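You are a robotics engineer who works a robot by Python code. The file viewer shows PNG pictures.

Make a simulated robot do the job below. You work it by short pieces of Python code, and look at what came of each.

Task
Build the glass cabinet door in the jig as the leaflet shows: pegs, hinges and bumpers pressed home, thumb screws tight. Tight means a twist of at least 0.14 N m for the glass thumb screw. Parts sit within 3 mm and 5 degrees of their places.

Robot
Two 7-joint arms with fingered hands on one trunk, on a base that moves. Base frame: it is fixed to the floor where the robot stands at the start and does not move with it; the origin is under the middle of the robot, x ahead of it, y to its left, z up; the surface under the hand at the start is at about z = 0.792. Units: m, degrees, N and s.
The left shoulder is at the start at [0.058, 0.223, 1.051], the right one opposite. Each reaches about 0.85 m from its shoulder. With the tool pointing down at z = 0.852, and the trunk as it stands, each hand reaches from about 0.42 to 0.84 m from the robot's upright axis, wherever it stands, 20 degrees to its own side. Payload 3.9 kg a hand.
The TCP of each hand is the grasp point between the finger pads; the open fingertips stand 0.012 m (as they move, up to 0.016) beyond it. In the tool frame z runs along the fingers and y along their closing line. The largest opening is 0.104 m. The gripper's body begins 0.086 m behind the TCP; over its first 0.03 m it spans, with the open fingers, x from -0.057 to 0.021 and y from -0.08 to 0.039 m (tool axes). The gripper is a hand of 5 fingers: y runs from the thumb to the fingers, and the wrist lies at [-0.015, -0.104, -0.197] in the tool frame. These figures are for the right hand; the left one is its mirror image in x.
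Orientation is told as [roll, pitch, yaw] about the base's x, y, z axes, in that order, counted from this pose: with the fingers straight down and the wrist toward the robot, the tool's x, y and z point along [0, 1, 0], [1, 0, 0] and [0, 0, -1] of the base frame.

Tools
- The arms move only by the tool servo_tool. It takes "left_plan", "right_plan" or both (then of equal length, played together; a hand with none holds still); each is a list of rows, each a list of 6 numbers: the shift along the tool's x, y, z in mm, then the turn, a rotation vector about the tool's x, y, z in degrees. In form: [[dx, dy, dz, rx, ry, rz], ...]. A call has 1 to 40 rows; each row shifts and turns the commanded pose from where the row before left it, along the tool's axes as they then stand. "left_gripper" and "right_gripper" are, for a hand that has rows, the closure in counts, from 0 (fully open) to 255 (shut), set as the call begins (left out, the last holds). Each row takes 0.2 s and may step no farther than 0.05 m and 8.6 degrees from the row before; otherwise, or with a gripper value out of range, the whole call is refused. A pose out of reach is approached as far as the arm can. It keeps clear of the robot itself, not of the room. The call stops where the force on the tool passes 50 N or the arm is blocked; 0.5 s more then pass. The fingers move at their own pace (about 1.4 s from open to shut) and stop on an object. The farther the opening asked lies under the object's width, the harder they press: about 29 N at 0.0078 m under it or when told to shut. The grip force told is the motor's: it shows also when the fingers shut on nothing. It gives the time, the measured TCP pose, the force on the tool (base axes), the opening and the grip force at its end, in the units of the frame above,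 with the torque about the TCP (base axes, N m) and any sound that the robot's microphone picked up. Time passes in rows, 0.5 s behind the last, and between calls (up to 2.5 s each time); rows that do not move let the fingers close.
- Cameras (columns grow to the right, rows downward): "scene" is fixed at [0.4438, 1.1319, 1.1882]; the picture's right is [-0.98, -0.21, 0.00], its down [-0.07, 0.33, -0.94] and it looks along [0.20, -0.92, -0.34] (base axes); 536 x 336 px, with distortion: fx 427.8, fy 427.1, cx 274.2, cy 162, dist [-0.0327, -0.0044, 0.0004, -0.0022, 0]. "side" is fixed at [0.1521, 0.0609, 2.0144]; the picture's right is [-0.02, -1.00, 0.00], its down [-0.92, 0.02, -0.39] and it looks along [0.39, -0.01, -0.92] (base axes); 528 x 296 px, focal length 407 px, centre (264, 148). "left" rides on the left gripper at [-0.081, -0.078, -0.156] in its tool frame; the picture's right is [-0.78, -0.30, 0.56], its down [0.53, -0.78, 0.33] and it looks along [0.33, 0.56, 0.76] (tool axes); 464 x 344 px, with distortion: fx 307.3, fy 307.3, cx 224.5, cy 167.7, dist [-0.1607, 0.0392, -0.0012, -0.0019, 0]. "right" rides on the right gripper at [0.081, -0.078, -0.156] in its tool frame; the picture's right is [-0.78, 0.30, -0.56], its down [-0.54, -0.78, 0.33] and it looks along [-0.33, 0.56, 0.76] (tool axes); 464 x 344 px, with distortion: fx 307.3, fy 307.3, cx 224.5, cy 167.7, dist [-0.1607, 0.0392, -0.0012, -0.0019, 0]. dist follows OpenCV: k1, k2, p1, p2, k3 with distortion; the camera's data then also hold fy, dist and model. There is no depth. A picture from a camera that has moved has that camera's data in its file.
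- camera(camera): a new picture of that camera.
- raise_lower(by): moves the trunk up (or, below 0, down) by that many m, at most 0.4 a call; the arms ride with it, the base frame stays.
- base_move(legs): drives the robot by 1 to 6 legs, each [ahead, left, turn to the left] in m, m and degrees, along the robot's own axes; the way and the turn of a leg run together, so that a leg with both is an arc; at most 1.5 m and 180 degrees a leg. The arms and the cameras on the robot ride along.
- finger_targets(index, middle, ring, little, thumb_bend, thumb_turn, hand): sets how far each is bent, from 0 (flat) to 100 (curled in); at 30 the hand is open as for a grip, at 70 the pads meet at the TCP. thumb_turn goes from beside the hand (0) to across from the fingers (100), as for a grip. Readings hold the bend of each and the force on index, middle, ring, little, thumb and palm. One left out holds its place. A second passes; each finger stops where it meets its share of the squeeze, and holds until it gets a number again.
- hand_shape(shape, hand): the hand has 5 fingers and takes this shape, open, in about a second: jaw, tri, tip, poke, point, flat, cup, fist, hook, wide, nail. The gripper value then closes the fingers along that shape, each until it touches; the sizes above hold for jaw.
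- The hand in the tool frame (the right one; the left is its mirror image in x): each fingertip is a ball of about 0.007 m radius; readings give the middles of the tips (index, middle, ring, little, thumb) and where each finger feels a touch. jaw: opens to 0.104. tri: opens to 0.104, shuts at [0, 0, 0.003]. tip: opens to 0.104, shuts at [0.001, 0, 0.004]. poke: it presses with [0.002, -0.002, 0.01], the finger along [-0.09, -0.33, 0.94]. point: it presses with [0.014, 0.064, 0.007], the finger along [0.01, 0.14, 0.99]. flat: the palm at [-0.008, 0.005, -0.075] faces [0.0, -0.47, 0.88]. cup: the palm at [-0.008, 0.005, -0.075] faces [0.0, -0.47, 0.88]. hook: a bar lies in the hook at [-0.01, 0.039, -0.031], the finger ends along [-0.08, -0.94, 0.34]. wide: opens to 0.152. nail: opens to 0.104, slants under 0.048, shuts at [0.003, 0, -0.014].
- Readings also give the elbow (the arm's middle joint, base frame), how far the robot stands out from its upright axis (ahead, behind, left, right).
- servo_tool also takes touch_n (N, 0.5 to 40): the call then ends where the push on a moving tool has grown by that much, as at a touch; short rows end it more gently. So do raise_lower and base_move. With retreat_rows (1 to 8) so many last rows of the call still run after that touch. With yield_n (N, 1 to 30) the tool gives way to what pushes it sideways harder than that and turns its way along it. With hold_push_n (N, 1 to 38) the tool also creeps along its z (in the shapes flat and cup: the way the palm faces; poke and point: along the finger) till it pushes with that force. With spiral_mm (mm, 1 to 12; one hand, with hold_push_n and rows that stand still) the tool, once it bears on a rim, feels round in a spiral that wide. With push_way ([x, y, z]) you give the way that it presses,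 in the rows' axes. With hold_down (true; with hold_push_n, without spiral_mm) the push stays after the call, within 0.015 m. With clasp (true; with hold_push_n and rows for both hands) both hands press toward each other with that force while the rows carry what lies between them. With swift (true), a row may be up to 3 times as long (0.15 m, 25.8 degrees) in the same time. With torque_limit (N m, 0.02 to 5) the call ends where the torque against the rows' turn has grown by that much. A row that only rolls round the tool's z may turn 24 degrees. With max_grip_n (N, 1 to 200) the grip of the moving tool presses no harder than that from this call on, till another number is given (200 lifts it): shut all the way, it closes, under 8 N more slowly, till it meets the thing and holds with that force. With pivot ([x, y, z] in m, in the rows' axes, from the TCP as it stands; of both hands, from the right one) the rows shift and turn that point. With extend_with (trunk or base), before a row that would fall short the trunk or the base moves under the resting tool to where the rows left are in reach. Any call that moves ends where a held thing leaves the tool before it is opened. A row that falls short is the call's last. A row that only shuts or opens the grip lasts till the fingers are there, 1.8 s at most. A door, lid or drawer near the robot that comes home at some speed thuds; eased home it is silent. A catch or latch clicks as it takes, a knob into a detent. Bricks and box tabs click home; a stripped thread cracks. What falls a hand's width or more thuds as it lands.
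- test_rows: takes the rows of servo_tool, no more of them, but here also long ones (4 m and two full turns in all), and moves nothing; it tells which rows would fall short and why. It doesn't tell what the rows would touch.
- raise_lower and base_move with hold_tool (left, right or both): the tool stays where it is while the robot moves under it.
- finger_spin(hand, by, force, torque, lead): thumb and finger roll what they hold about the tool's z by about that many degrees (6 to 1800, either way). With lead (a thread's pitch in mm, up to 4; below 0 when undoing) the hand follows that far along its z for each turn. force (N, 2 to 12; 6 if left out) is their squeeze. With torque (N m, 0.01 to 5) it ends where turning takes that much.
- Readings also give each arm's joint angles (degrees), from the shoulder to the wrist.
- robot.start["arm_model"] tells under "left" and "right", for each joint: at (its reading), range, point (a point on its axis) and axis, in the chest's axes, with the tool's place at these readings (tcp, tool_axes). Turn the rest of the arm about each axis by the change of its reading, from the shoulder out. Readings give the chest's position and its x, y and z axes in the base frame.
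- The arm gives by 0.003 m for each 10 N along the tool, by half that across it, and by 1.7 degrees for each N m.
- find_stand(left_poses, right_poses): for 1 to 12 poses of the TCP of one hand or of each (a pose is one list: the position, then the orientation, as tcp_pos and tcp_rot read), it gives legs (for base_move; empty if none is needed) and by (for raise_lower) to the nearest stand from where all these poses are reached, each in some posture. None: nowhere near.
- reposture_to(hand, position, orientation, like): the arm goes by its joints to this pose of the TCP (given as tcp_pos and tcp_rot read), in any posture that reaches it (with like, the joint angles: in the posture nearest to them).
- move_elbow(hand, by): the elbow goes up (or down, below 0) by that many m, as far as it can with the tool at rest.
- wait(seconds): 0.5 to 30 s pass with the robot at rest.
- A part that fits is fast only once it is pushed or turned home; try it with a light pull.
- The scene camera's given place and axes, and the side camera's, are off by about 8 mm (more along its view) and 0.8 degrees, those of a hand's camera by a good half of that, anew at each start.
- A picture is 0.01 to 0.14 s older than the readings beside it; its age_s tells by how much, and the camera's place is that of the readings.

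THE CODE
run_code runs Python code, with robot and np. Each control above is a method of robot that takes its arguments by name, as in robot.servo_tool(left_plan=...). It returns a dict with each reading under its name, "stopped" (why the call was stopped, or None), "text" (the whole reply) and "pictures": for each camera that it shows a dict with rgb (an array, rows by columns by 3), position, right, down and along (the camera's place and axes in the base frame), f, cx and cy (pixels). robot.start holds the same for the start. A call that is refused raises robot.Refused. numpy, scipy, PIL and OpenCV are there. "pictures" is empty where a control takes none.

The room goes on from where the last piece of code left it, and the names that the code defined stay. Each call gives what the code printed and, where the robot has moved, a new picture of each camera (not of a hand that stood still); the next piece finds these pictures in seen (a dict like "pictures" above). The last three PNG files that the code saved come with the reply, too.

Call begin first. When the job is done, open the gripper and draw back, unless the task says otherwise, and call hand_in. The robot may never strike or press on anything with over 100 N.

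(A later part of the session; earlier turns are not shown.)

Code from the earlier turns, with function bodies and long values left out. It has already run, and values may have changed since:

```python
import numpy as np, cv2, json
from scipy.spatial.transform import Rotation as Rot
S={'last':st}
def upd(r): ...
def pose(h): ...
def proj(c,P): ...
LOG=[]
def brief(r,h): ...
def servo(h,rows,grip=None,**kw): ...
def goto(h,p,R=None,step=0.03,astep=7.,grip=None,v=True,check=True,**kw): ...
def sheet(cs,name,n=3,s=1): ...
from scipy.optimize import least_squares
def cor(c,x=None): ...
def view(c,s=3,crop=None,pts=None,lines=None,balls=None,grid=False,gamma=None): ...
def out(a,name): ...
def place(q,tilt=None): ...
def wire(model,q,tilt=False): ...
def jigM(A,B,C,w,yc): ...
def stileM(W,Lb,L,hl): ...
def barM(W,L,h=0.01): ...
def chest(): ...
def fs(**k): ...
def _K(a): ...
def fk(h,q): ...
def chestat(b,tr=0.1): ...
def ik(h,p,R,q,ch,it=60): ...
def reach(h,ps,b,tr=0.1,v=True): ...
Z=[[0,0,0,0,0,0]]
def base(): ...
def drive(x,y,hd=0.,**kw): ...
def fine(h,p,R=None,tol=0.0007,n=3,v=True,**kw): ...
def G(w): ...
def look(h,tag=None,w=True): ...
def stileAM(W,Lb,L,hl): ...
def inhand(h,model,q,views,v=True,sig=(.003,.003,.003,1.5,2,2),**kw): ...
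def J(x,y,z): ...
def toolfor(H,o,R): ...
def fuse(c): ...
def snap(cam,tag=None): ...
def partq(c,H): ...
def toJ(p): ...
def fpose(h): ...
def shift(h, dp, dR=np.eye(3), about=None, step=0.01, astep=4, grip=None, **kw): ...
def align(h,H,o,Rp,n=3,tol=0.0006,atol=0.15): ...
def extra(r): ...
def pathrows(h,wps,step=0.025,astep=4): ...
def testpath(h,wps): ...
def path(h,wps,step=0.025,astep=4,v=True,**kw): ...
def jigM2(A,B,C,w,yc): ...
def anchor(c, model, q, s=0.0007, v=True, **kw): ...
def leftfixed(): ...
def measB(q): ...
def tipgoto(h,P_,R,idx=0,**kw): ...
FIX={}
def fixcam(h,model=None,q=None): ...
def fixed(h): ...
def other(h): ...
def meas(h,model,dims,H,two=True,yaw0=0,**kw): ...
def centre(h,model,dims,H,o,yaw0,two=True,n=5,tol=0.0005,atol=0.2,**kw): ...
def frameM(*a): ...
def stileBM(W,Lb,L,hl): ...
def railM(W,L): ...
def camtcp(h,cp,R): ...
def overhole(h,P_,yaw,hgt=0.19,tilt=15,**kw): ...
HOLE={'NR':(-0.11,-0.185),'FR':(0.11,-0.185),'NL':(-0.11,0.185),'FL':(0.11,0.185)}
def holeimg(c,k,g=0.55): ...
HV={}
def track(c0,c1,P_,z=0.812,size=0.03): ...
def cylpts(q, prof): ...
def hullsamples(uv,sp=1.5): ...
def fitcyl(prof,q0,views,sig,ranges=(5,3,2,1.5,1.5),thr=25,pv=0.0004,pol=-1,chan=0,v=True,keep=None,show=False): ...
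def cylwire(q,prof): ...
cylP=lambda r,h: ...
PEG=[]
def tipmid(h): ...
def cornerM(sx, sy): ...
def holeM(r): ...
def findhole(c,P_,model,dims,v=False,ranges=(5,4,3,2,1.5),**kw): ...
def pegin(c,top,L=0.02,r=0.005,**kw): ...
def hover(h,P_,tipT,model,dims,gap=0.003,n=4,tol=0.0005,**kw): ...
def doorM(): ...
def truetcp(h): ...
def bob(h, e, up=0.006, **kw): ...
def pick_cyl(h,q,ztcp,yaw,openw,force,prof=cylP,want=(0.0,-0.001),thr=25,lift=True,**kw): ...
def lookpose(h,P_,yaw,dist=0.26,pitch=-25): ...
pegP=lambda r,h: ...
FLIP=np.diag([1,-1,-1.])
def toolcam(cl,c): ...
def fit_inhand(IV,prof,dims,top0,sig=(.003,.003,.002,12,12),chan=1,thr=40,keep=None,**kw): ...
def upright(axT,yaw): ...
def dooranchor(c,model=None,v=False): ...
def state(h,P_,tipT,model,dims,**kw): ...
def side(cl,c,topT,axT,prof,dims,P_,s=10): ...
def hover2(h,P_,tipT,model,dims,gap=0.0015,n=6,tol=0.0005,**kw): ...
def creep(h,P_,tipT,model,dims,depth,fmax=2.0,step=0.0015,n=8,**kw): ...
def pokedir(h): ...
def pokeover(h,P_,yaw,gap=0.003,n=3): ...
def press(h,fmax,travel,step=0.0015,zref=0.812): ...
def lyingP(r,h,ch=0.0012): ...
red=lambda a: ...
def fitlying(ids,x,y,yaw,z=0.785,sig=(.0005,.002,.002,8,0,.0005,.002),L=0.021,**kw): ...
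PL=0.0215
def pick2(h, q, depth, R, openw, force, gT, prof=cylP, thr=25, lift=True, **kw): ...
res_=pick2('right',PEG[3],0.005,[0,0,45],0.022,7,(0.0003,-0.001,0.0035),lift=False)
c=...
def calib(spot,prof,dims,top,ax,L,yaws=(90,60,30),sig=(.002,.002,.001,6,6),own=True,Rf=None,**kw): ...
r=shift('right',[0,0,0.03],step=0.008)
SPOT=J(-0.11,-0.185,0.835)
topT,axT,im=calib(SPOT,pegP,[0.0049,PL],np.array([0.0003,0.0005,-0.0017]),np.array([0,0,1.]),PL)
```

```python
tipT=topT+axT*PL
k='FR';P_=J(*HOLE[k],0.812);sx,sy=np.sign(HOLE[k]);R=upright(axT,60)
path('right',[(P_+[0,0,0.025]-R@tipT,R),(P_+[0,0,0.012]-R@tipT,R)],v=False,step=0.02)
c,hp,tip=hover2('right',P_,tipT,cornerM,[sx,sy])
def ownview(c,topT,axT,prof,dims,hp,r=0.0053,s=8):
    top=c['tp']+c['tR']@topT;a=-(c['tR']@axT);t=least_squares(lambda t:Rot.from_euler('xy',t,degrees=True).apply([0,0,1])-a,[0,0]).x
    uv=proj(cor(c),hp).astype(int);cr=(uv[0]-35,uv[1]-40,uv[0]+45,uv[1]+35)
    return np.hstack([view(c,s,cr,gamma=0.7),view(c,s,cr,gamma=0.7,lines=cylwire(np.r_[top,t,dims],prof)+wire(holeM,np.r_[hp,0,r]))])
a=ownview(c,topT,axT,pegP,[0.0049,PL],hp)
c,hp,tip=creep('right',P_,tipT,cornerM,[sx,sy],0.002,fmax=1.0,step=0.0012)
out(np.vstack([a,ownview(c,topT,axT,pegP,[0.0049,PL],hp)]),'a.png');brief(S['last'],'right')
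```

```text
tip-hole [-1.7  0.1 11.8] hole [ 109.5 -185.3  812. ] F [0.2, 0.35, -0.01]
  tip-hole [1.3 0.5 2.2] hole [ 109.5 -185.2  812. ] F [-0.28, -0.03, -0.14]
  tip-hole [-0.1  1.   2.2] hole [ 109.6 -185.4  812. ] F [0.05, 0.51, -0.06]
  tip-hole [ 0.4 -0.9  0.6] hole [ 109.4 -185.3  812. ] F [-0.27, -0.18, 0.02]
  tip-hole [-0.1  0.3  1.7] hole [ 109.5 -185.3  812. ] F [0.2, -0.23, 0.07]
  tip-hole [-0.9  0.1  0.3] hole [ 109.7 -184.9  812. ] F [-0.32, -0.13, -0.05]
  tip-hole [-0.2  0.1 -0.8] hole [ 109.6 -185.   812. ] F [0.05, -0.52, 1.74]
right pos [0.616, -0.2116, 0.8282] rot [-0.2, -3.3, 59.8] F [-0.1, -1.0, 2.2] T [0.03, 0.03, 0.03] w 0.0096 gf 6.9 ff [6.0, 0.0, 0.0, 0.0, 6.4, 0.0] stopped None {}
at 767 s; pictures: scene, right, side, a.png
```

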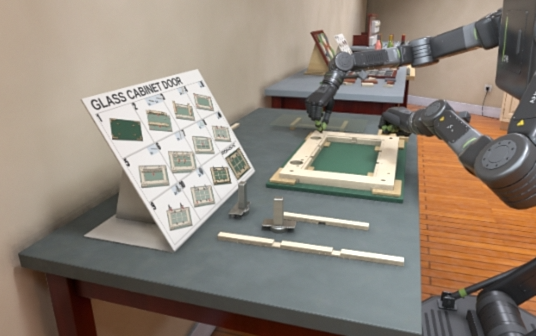

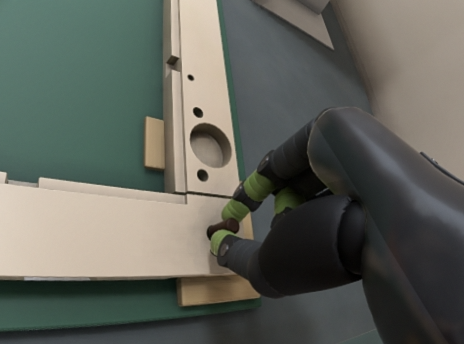

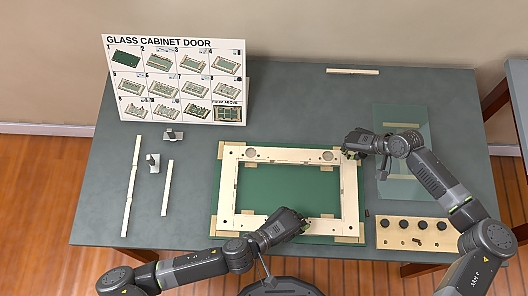

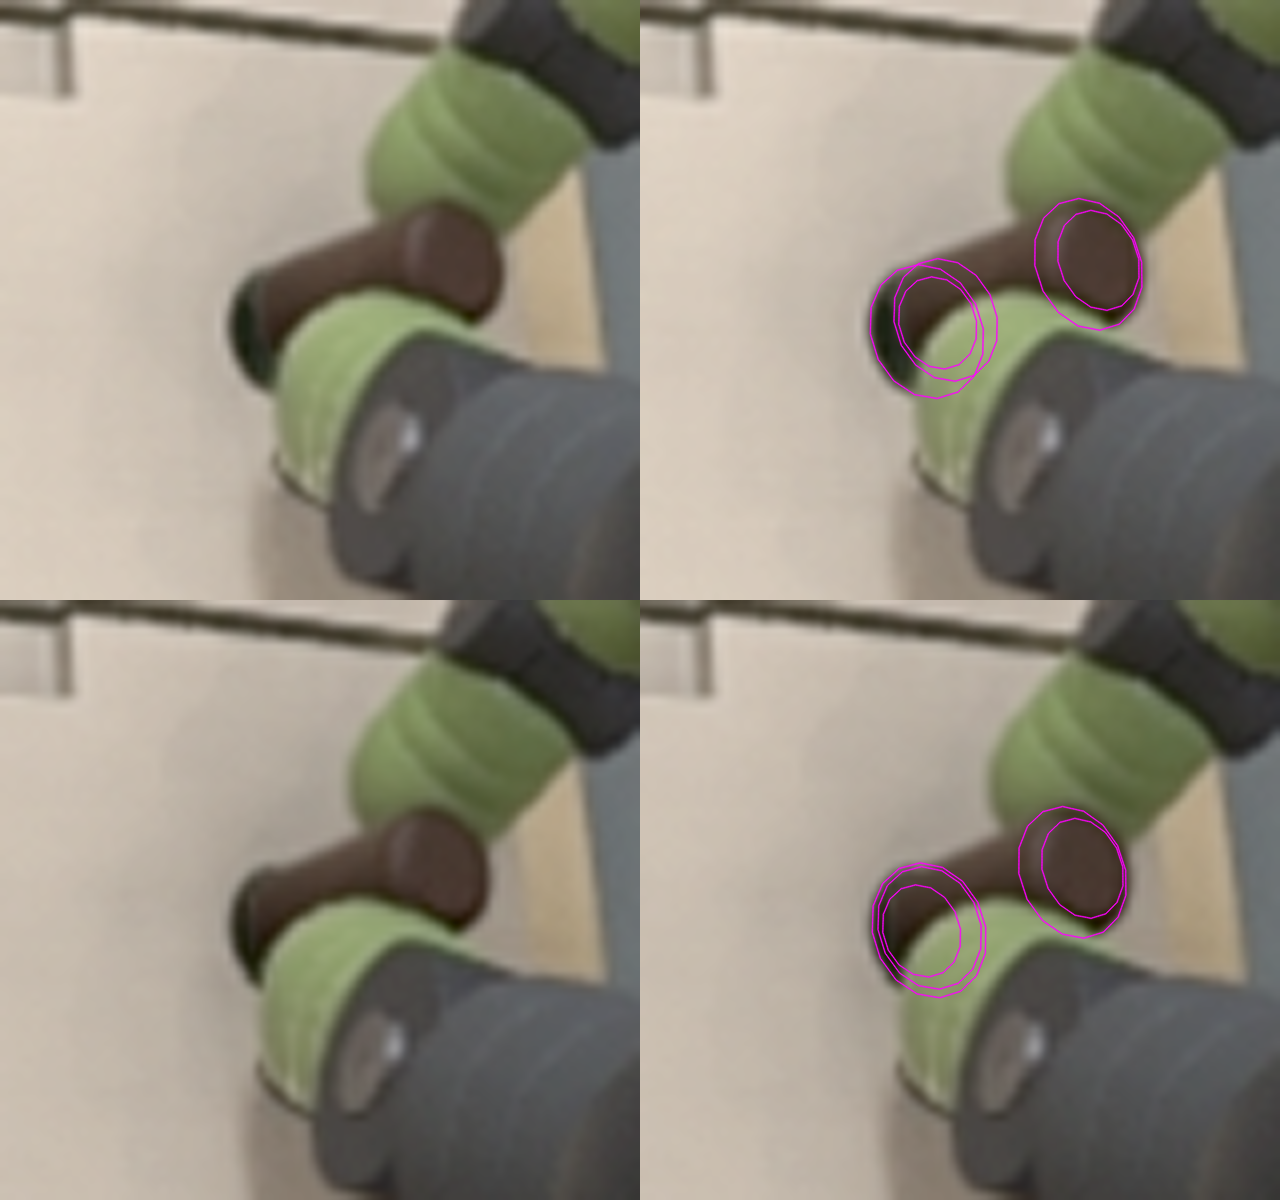

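```python
shift('right',[0,0,0.002],step=0.001)
p,RL=lookpose('left',P_,-75,0.27,-34);print(p)
path('left',[(pose('left')[0]+[0.02,0.02,0.03],pose('left')[1]),(p+[0,0.01,0.02],RL),(p,RL)],v=False)
def fixdoor(h):
    cl=look(h);d=dooranchor(cl);FIX[h]=(cl['position'].copy(),cl['right'],cl['down'],cl['along']);return cl
cl=fixdoor('left')
c,hp,tip=state('right',P_,tipT,cornerM,[sx,sy])
out(side(fixed('left'),c,topT,axT,pegP,[0.0049,PL],hp),'a.png');out(view(cl,2),'b.png')
```

```text
[ 0.6733 -0.0884  0.8557]
  tip-hole [-0.5 -0.2  0.5] hole [ 109.7 -184.9  812. ] F [0.16, -0.17, 0.19]
at 773 s; pictures: scene, left, side, a.png, b.png
```

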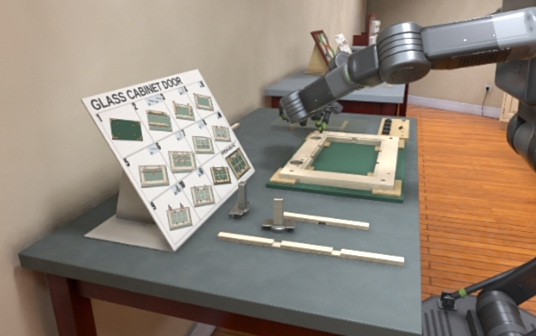

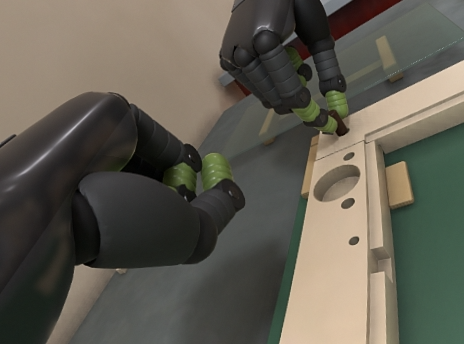

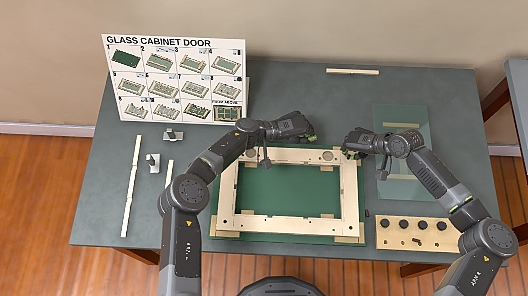

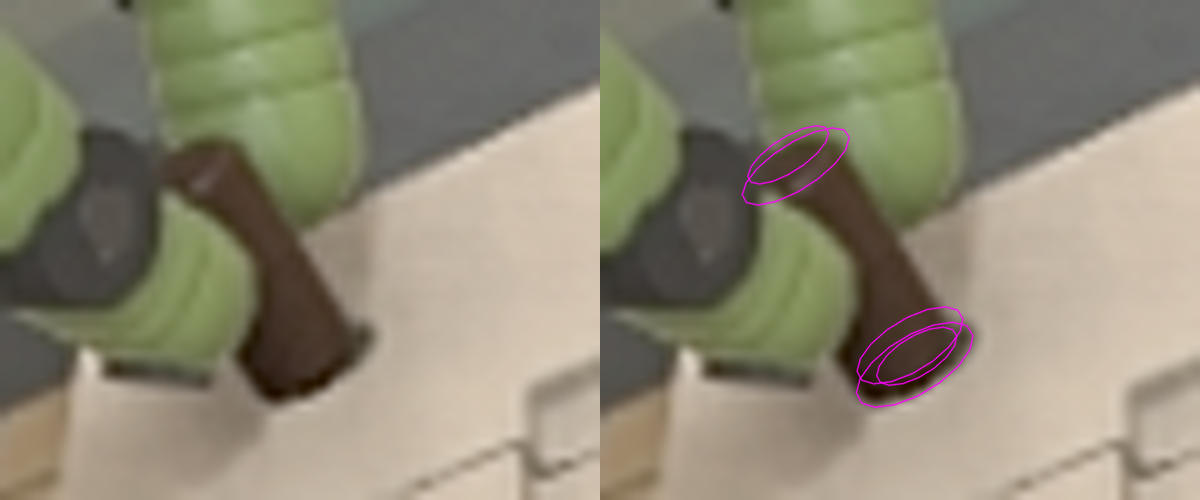

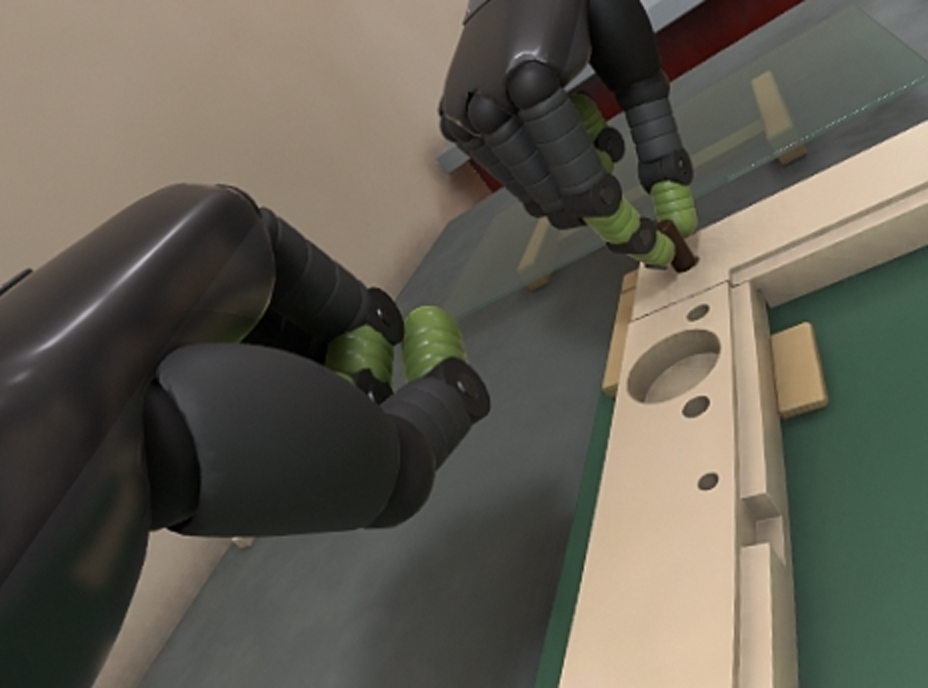

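```python
def localfit(h,P_,topT,axT,L,prof,dims,model,mdims,holer=0.0053,**kw):
    c=look(h);dooranchor(c);hp=findhole(c,P_,model,mdims,ranges=(2,1.5))[:3]
    cl=fixed(other(h));h2=findhole(cl,hp,holeM,[holer],ranges=(2,1.5))[:3]
    cl['position']=cl['position']+(hp-h2)
    top=c['tp']+c['tR']@topT;a=-(c['tR']@axT);t=least_squares(lambda t:Rot.from_euler('xy',t,degrees=True).apply([0,0,1])-a,[0,0]).x
    kw=dict(dict(chan=1,thr=30),**kw)
    q=fitcyl(prof,np.r_[top,t,dims],[c['id'],cl['id']],[.002,.002,.002,3,3]+[0]*len(dims),pv=1e-6,ranges=(3,2,1.5,1.5),v=False,**kw)
    ax=Rot.from_euler('xy',q[3:5],degrees=True).apply([0,0,-1]);t2=c['tR'].T@(q[:3]-c['tp']);a2=c['tR'].T@ax
    print('  left hole shift',((hp-h2)*1000).round(1),'tip change',(((t2+a2*L)-(topT+axT*L))*1000).round(1),'tilt',q[3:5].round(1))
    ims=[]
    for x in(c,cl):
        uv=proj(cor(x),q[:3]+ax*L*0.7).astype(int);ims.append(view(x,8,(uv[0]-35,uv[1]-32,uv[0]+35,uv[1]+32),gamma=0.7,lines=cylwire(q,prof)+wire(holeM,np.r_[hp,0,holer])))
    return t2,a2,np.hstack(ims)
shift('right',[0,0,0.008],step=0.004)
topT,axT,im=localfit('right',P_,topT,axT,PL,pegP,[0.0049,PL],cornerM,[sx,sy]);tipT=topT+axT*PL;out(im,'a.png')
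c,hp,tip=hover2('right',P_,tipT,cornerM,[sx,sy],gap=0.001)
c,hp,tip=creep('right',P_,tipT,cornerM,[sx,sy],0.005,fmax=1.5,step=0.0012)
out(side(fixed('left'),c,topT,axT,pegP,[0.0049,PL],hp),'b.png');brief(S['last'],'right')
```

```text
left hole shift [-0.2 -0.1  0. ] tip change [-0.3  0.5  0.3] tilt [ 0.5 -0.6]
  tip-hole [0.9 0.5 8.7] hole [ 109.4 -185.1  812. ] F [-0.28, -0.08, -0.02]
  tip-hole [ 0.3 -0.1  1.6] hole [ 109.4 -185.2  812. ] F [-0.16, 0.08, -0.24]
  tip-hole [-0.  -0.4  0.1] hole [ 109.5 -185.   812. ] F [-0.18, 0.18, -0.13]
  tip-hole [-0.6 -0.7 -1.3] hole [ 109.8 -184.9  812. ] F [-0.22, -0.01, -0.11]
  tip-hole [ 0.1 -0.6 -2.7] hole [ 109.7 -184.9  812. ] F [-0.55, -0.43, 0.16]
  tip-hole [-0.1 -0.1 -3.1] hole [ 109.6 -184.6  812. ] F [-0.29, -0.22, 0.39]
  tip-hole [-0.6 -0.4 -4.3] hole [ 109.4 -184.8  812. ] F [0.03, -0.4, 0.31]
  tip-hole [-1.4 -0.3 -5.3] hole [ 109.7 -184.5  812. ] F [-0.24, -0.45, 2.5]
right pos [0.6144, -0.2092, 0.8241] rot [-0.1, -3.3, 59.7] F [-0.2, -0.4, 3.0] T [-0.03, 0.02, 0.0] w 0.0076 gf 6.7 ff [6.3, 0.0, 0.0, 0.1, 8.8, 0.1] stopped None {}
at 783 s; pictures: scene, right, side, a.png, b.png
```

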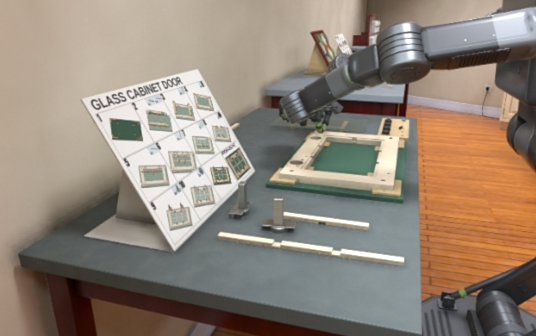

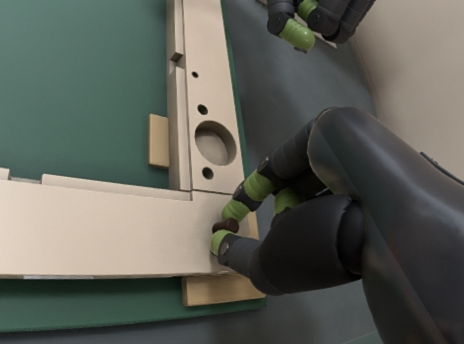

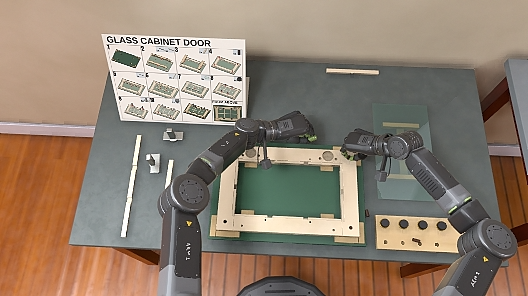

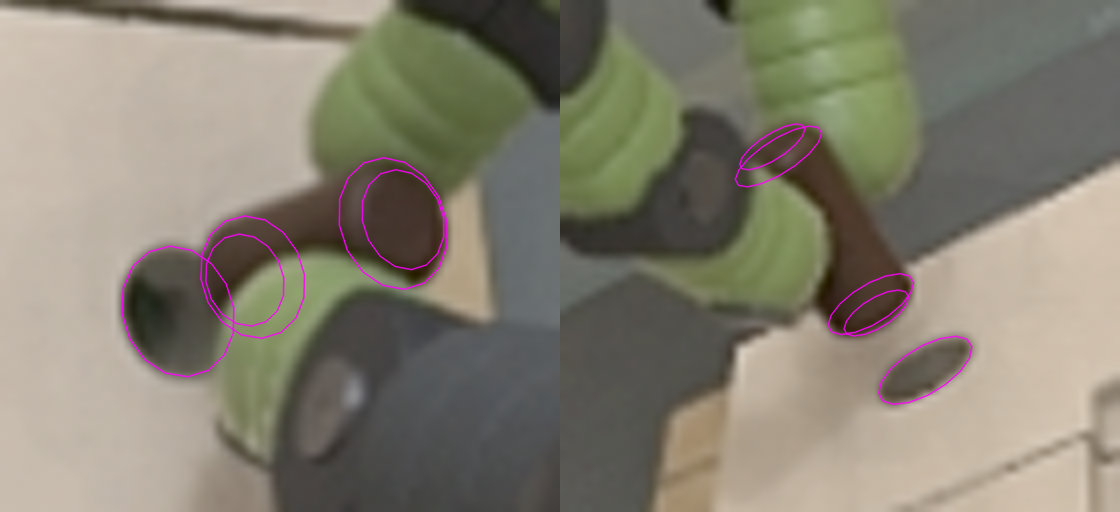

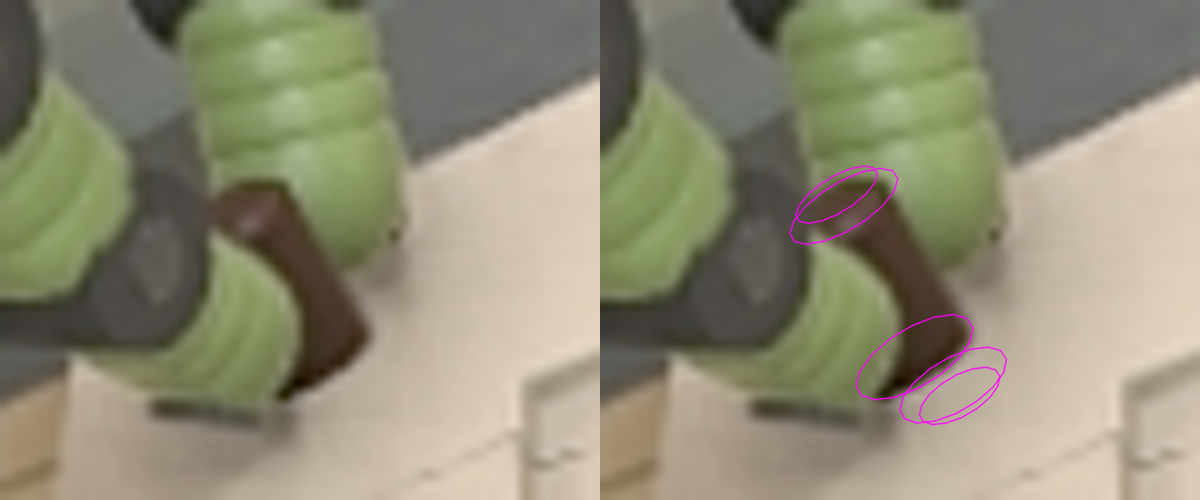

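```python
def press(h,fmax,travel,step=0.0025,zref=0.812):
    log=[]
    for i in range(int(travel/step)):
        r=shift(h,[0,0,-step],step=step/2)
        if r['stopped']: print('STOPPED',r['stopped'])
        ex=extra(r);r=upd(robot.wait(seconds=0.5));p,R=pose(h);t=p+R@np.array(r[h+'_fingertips'][0]);F=r[h+'_mean force']
        log.append('%.1fmm/%.0fN%s'%((t[2]-0.007-zref)*1000,F[2],ex or ''))
        if F[2]>fmax: break
    print('  press',' '.join(log),'at',(toJ(t)[:2]*1000).round(1),F)
def crop(c,P_,s=12,w=25,g=0.6):
    uv=proj(cor(c),P_).astype(int);x0=int(np.clip(uv[0]-w,0,464-2*w));y0=int(np.clip(uv[1]-w,0,344-2*w));return view(c,s,(x0,y0,x0+2*w,y0+2*w),gamma=g)
def presspeg(hp,yaw,fmax=30):
    servo('right',Z*2,G(0.024));shift('right',[0,0,0.035],step=0.006)
    a=crop(fixed('left'),hp)
    upd(robot.hand_shape(shape='poke',hand='right'));servo('right',Z*3)
    return a
a=presspeg(hp,45)
c=look('right');dooranchor(c);cl=fixed('left')
q=fitcyl(cylP,np.r_[hp+[0,0,0.012],0,0,0.0049,0.012],[c['id'],cl['id']],[.001,.001,.003,0,0,0,.003],chan=1);print(q[2]-0.812)
if 0.008<q[2]-0.812<0.0145:
    pokeover('right',np.r_[hp[:2],q[2]],45,gap=0.002);press('right',30,0.04)
    shift('right',[0,0,0.018],step=0.004);shift('right',[0,0,0.03],step=0.01)
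c=look('right');out(np.hstack([a,crop(fixed('left'),hp),crop(c,hp)]),'a.png')
```

```text
cyl [ 0.6138 -0.2094  0.8214  0.      0.      0.0049  0.0095] [34, 26]
0.009426356070082575
  finger off [ 0.1 -0.7 -0.2]
  press 7.9mm/3N 6.6mm/4N 5.7mm/6N 5.4mm/8N 3.6mm/7N 1.8mm/10N -0.2mm/12N -0.6mm/16N -1.5mm/18N -1.6mm/22N -2.5mm/24N -0.3mm/28N{'heard': 'snap'} -2.9mm/32N at [ 111.2 -180.9] [-3.38, -1.76, 31.53]
at 818 s; pictures: scene, right, side, a.png
```

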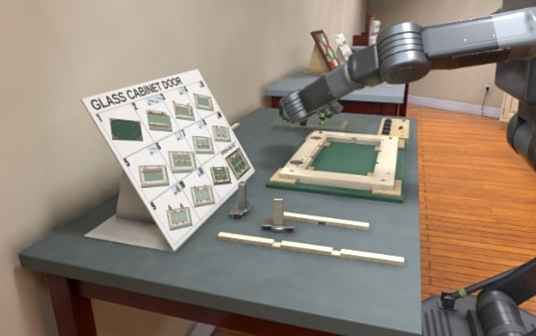

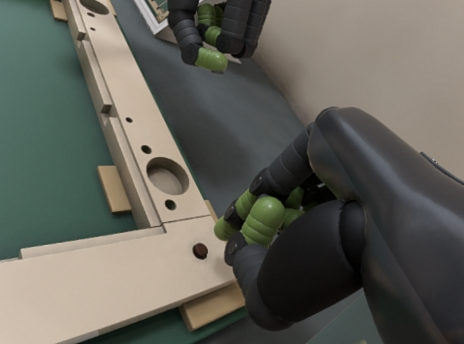

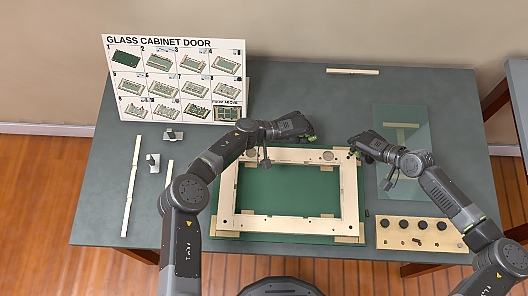

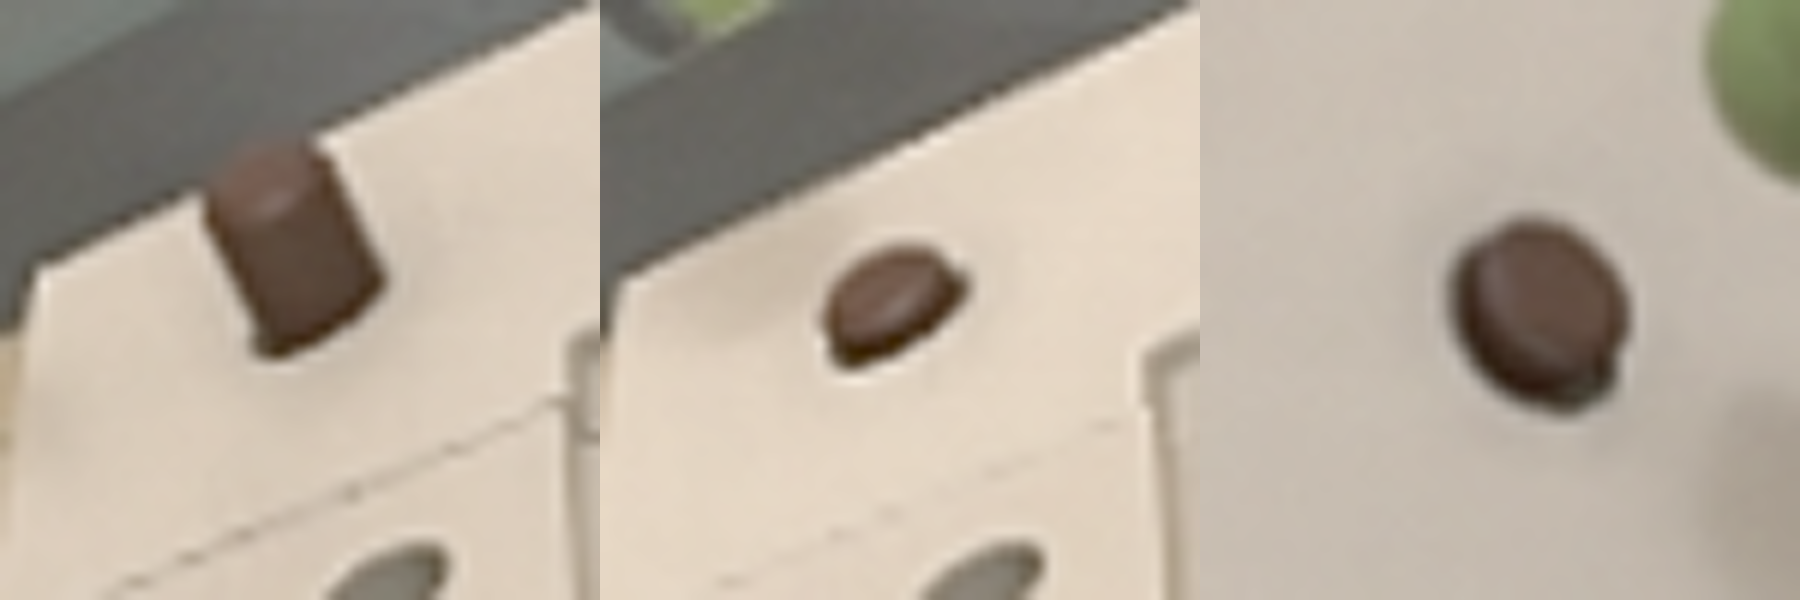

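```python
cl=fixed('left');a=view(cl,6,(280,90,420,200),gamma=0.8);a0=view(S['IV'][0][1] if False else [x for x in LOG if x['cam']=='left'][-4],6,(280,90,420,200),gamma=0.8)
out(np.hstack([a0,a]),'b.png')
goto('left',[0.62,0.08,0.93],[0,-20,-70],v=False)
upd(robot.hand_shape(shape='fist',hand='right'))
HV['FR']=overhole('right',J(*HOLE['FR'],0.812),40)
goto('right',[0.63,-0.30,0.87],[0,-35,80],v=False);c2=look('right')
HV['NR']=overhole('right',J(*HOLE['NR'],0.812),50)
sheet([holeimg(HV[k],k,0.8) for k in('FR','NR')],'a.png',2);out(view(c2,3),'c.png')
```

```text
at 831 s; pictures: scene, right, left, side, b.png, a.png, c.png
```

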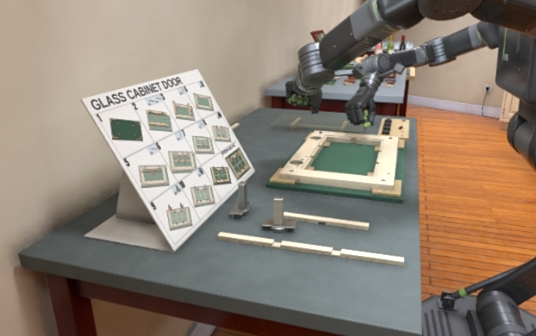

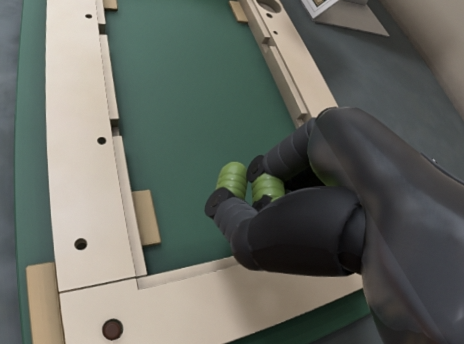

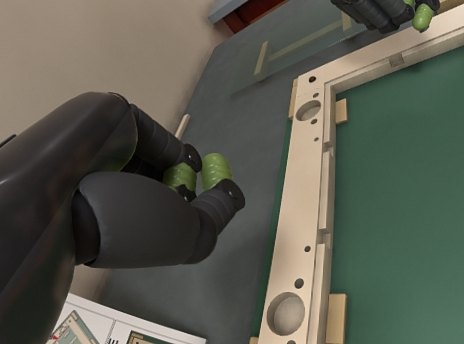

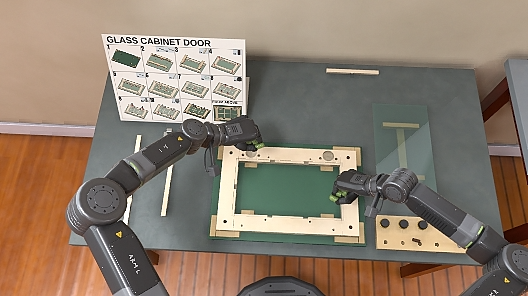

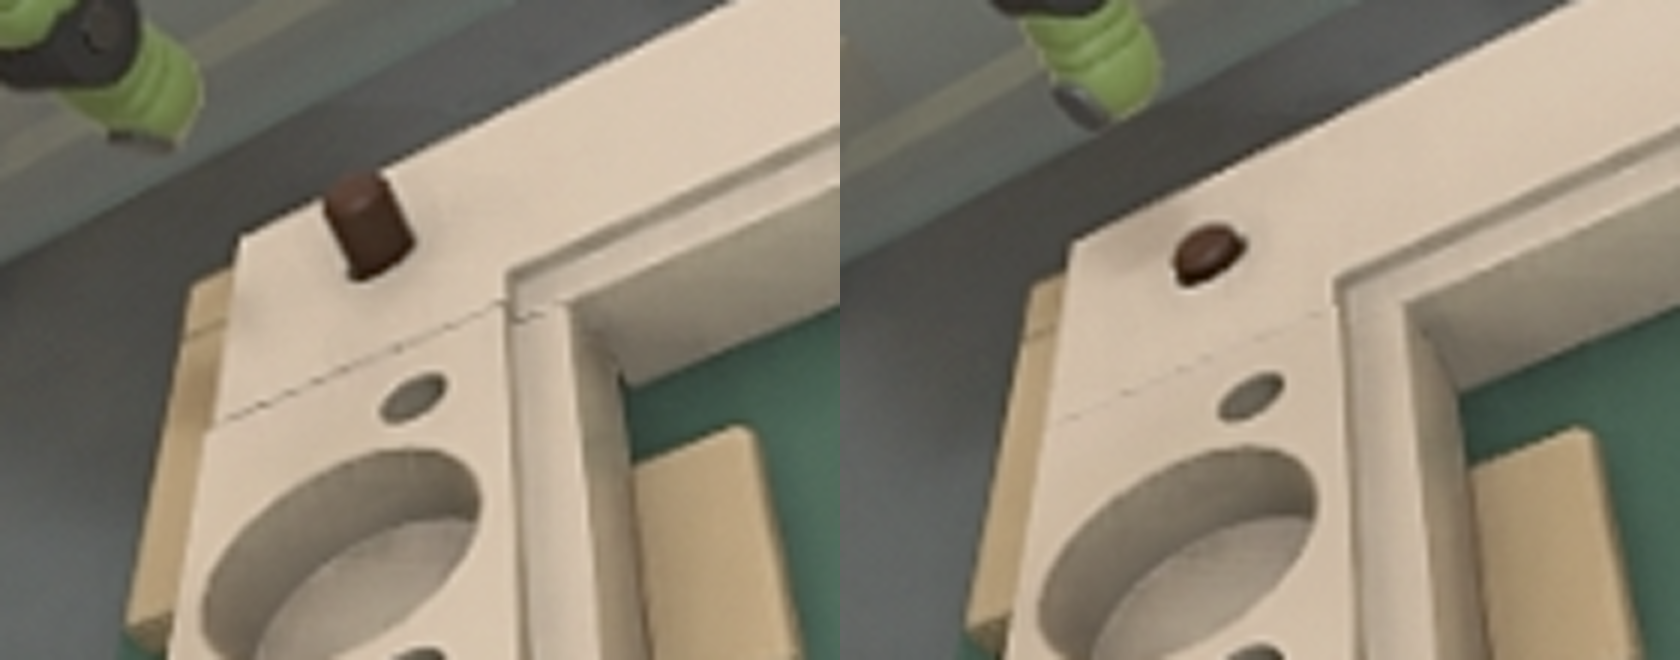

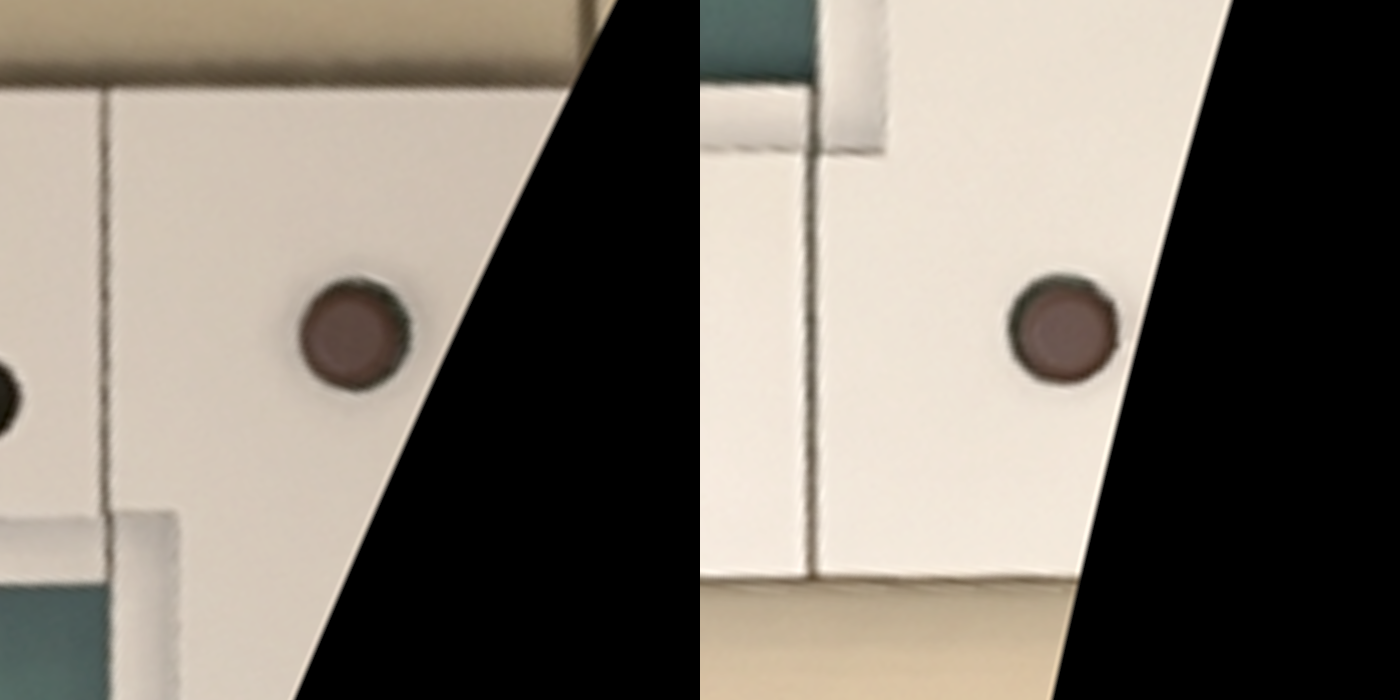

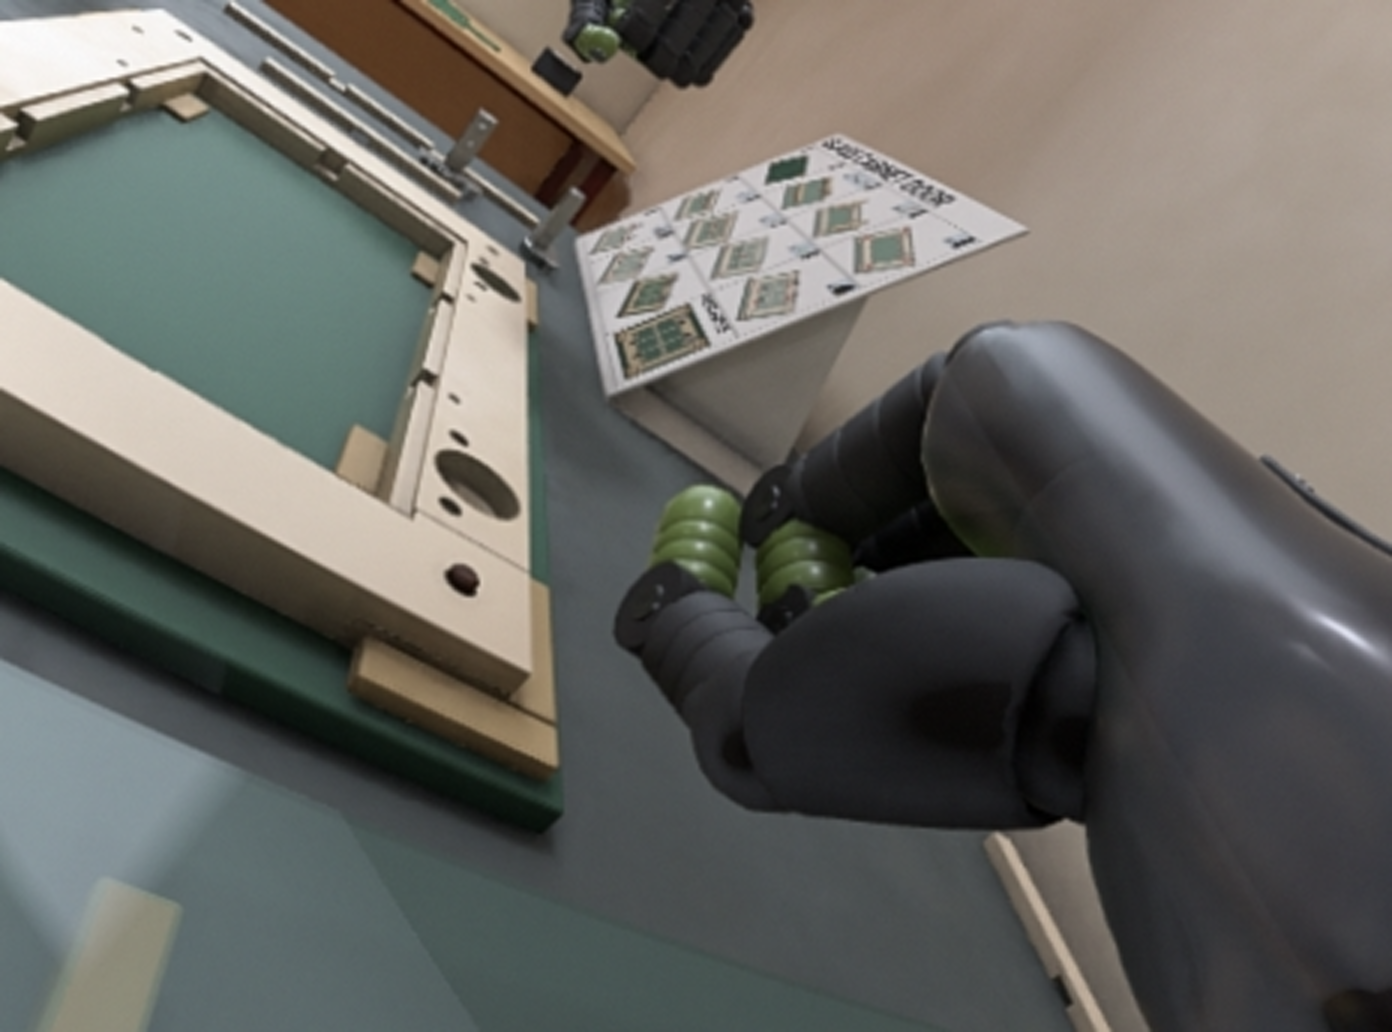

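```python
cs=[look('right'),snap('left'),snap('side'),snap('scene')]
out(np.hstack([view(cs[0],2),view(cs[1],2)]),'a.png')
out(view(cs[2],3),'b.png')
out(view(cs[3],3),'c.png')
print([c['id'] for c in cs])
```

```text
[374, 375, 376, 377]
at 832 s; pictures: scene, side, a.png, b.png, c.png
```

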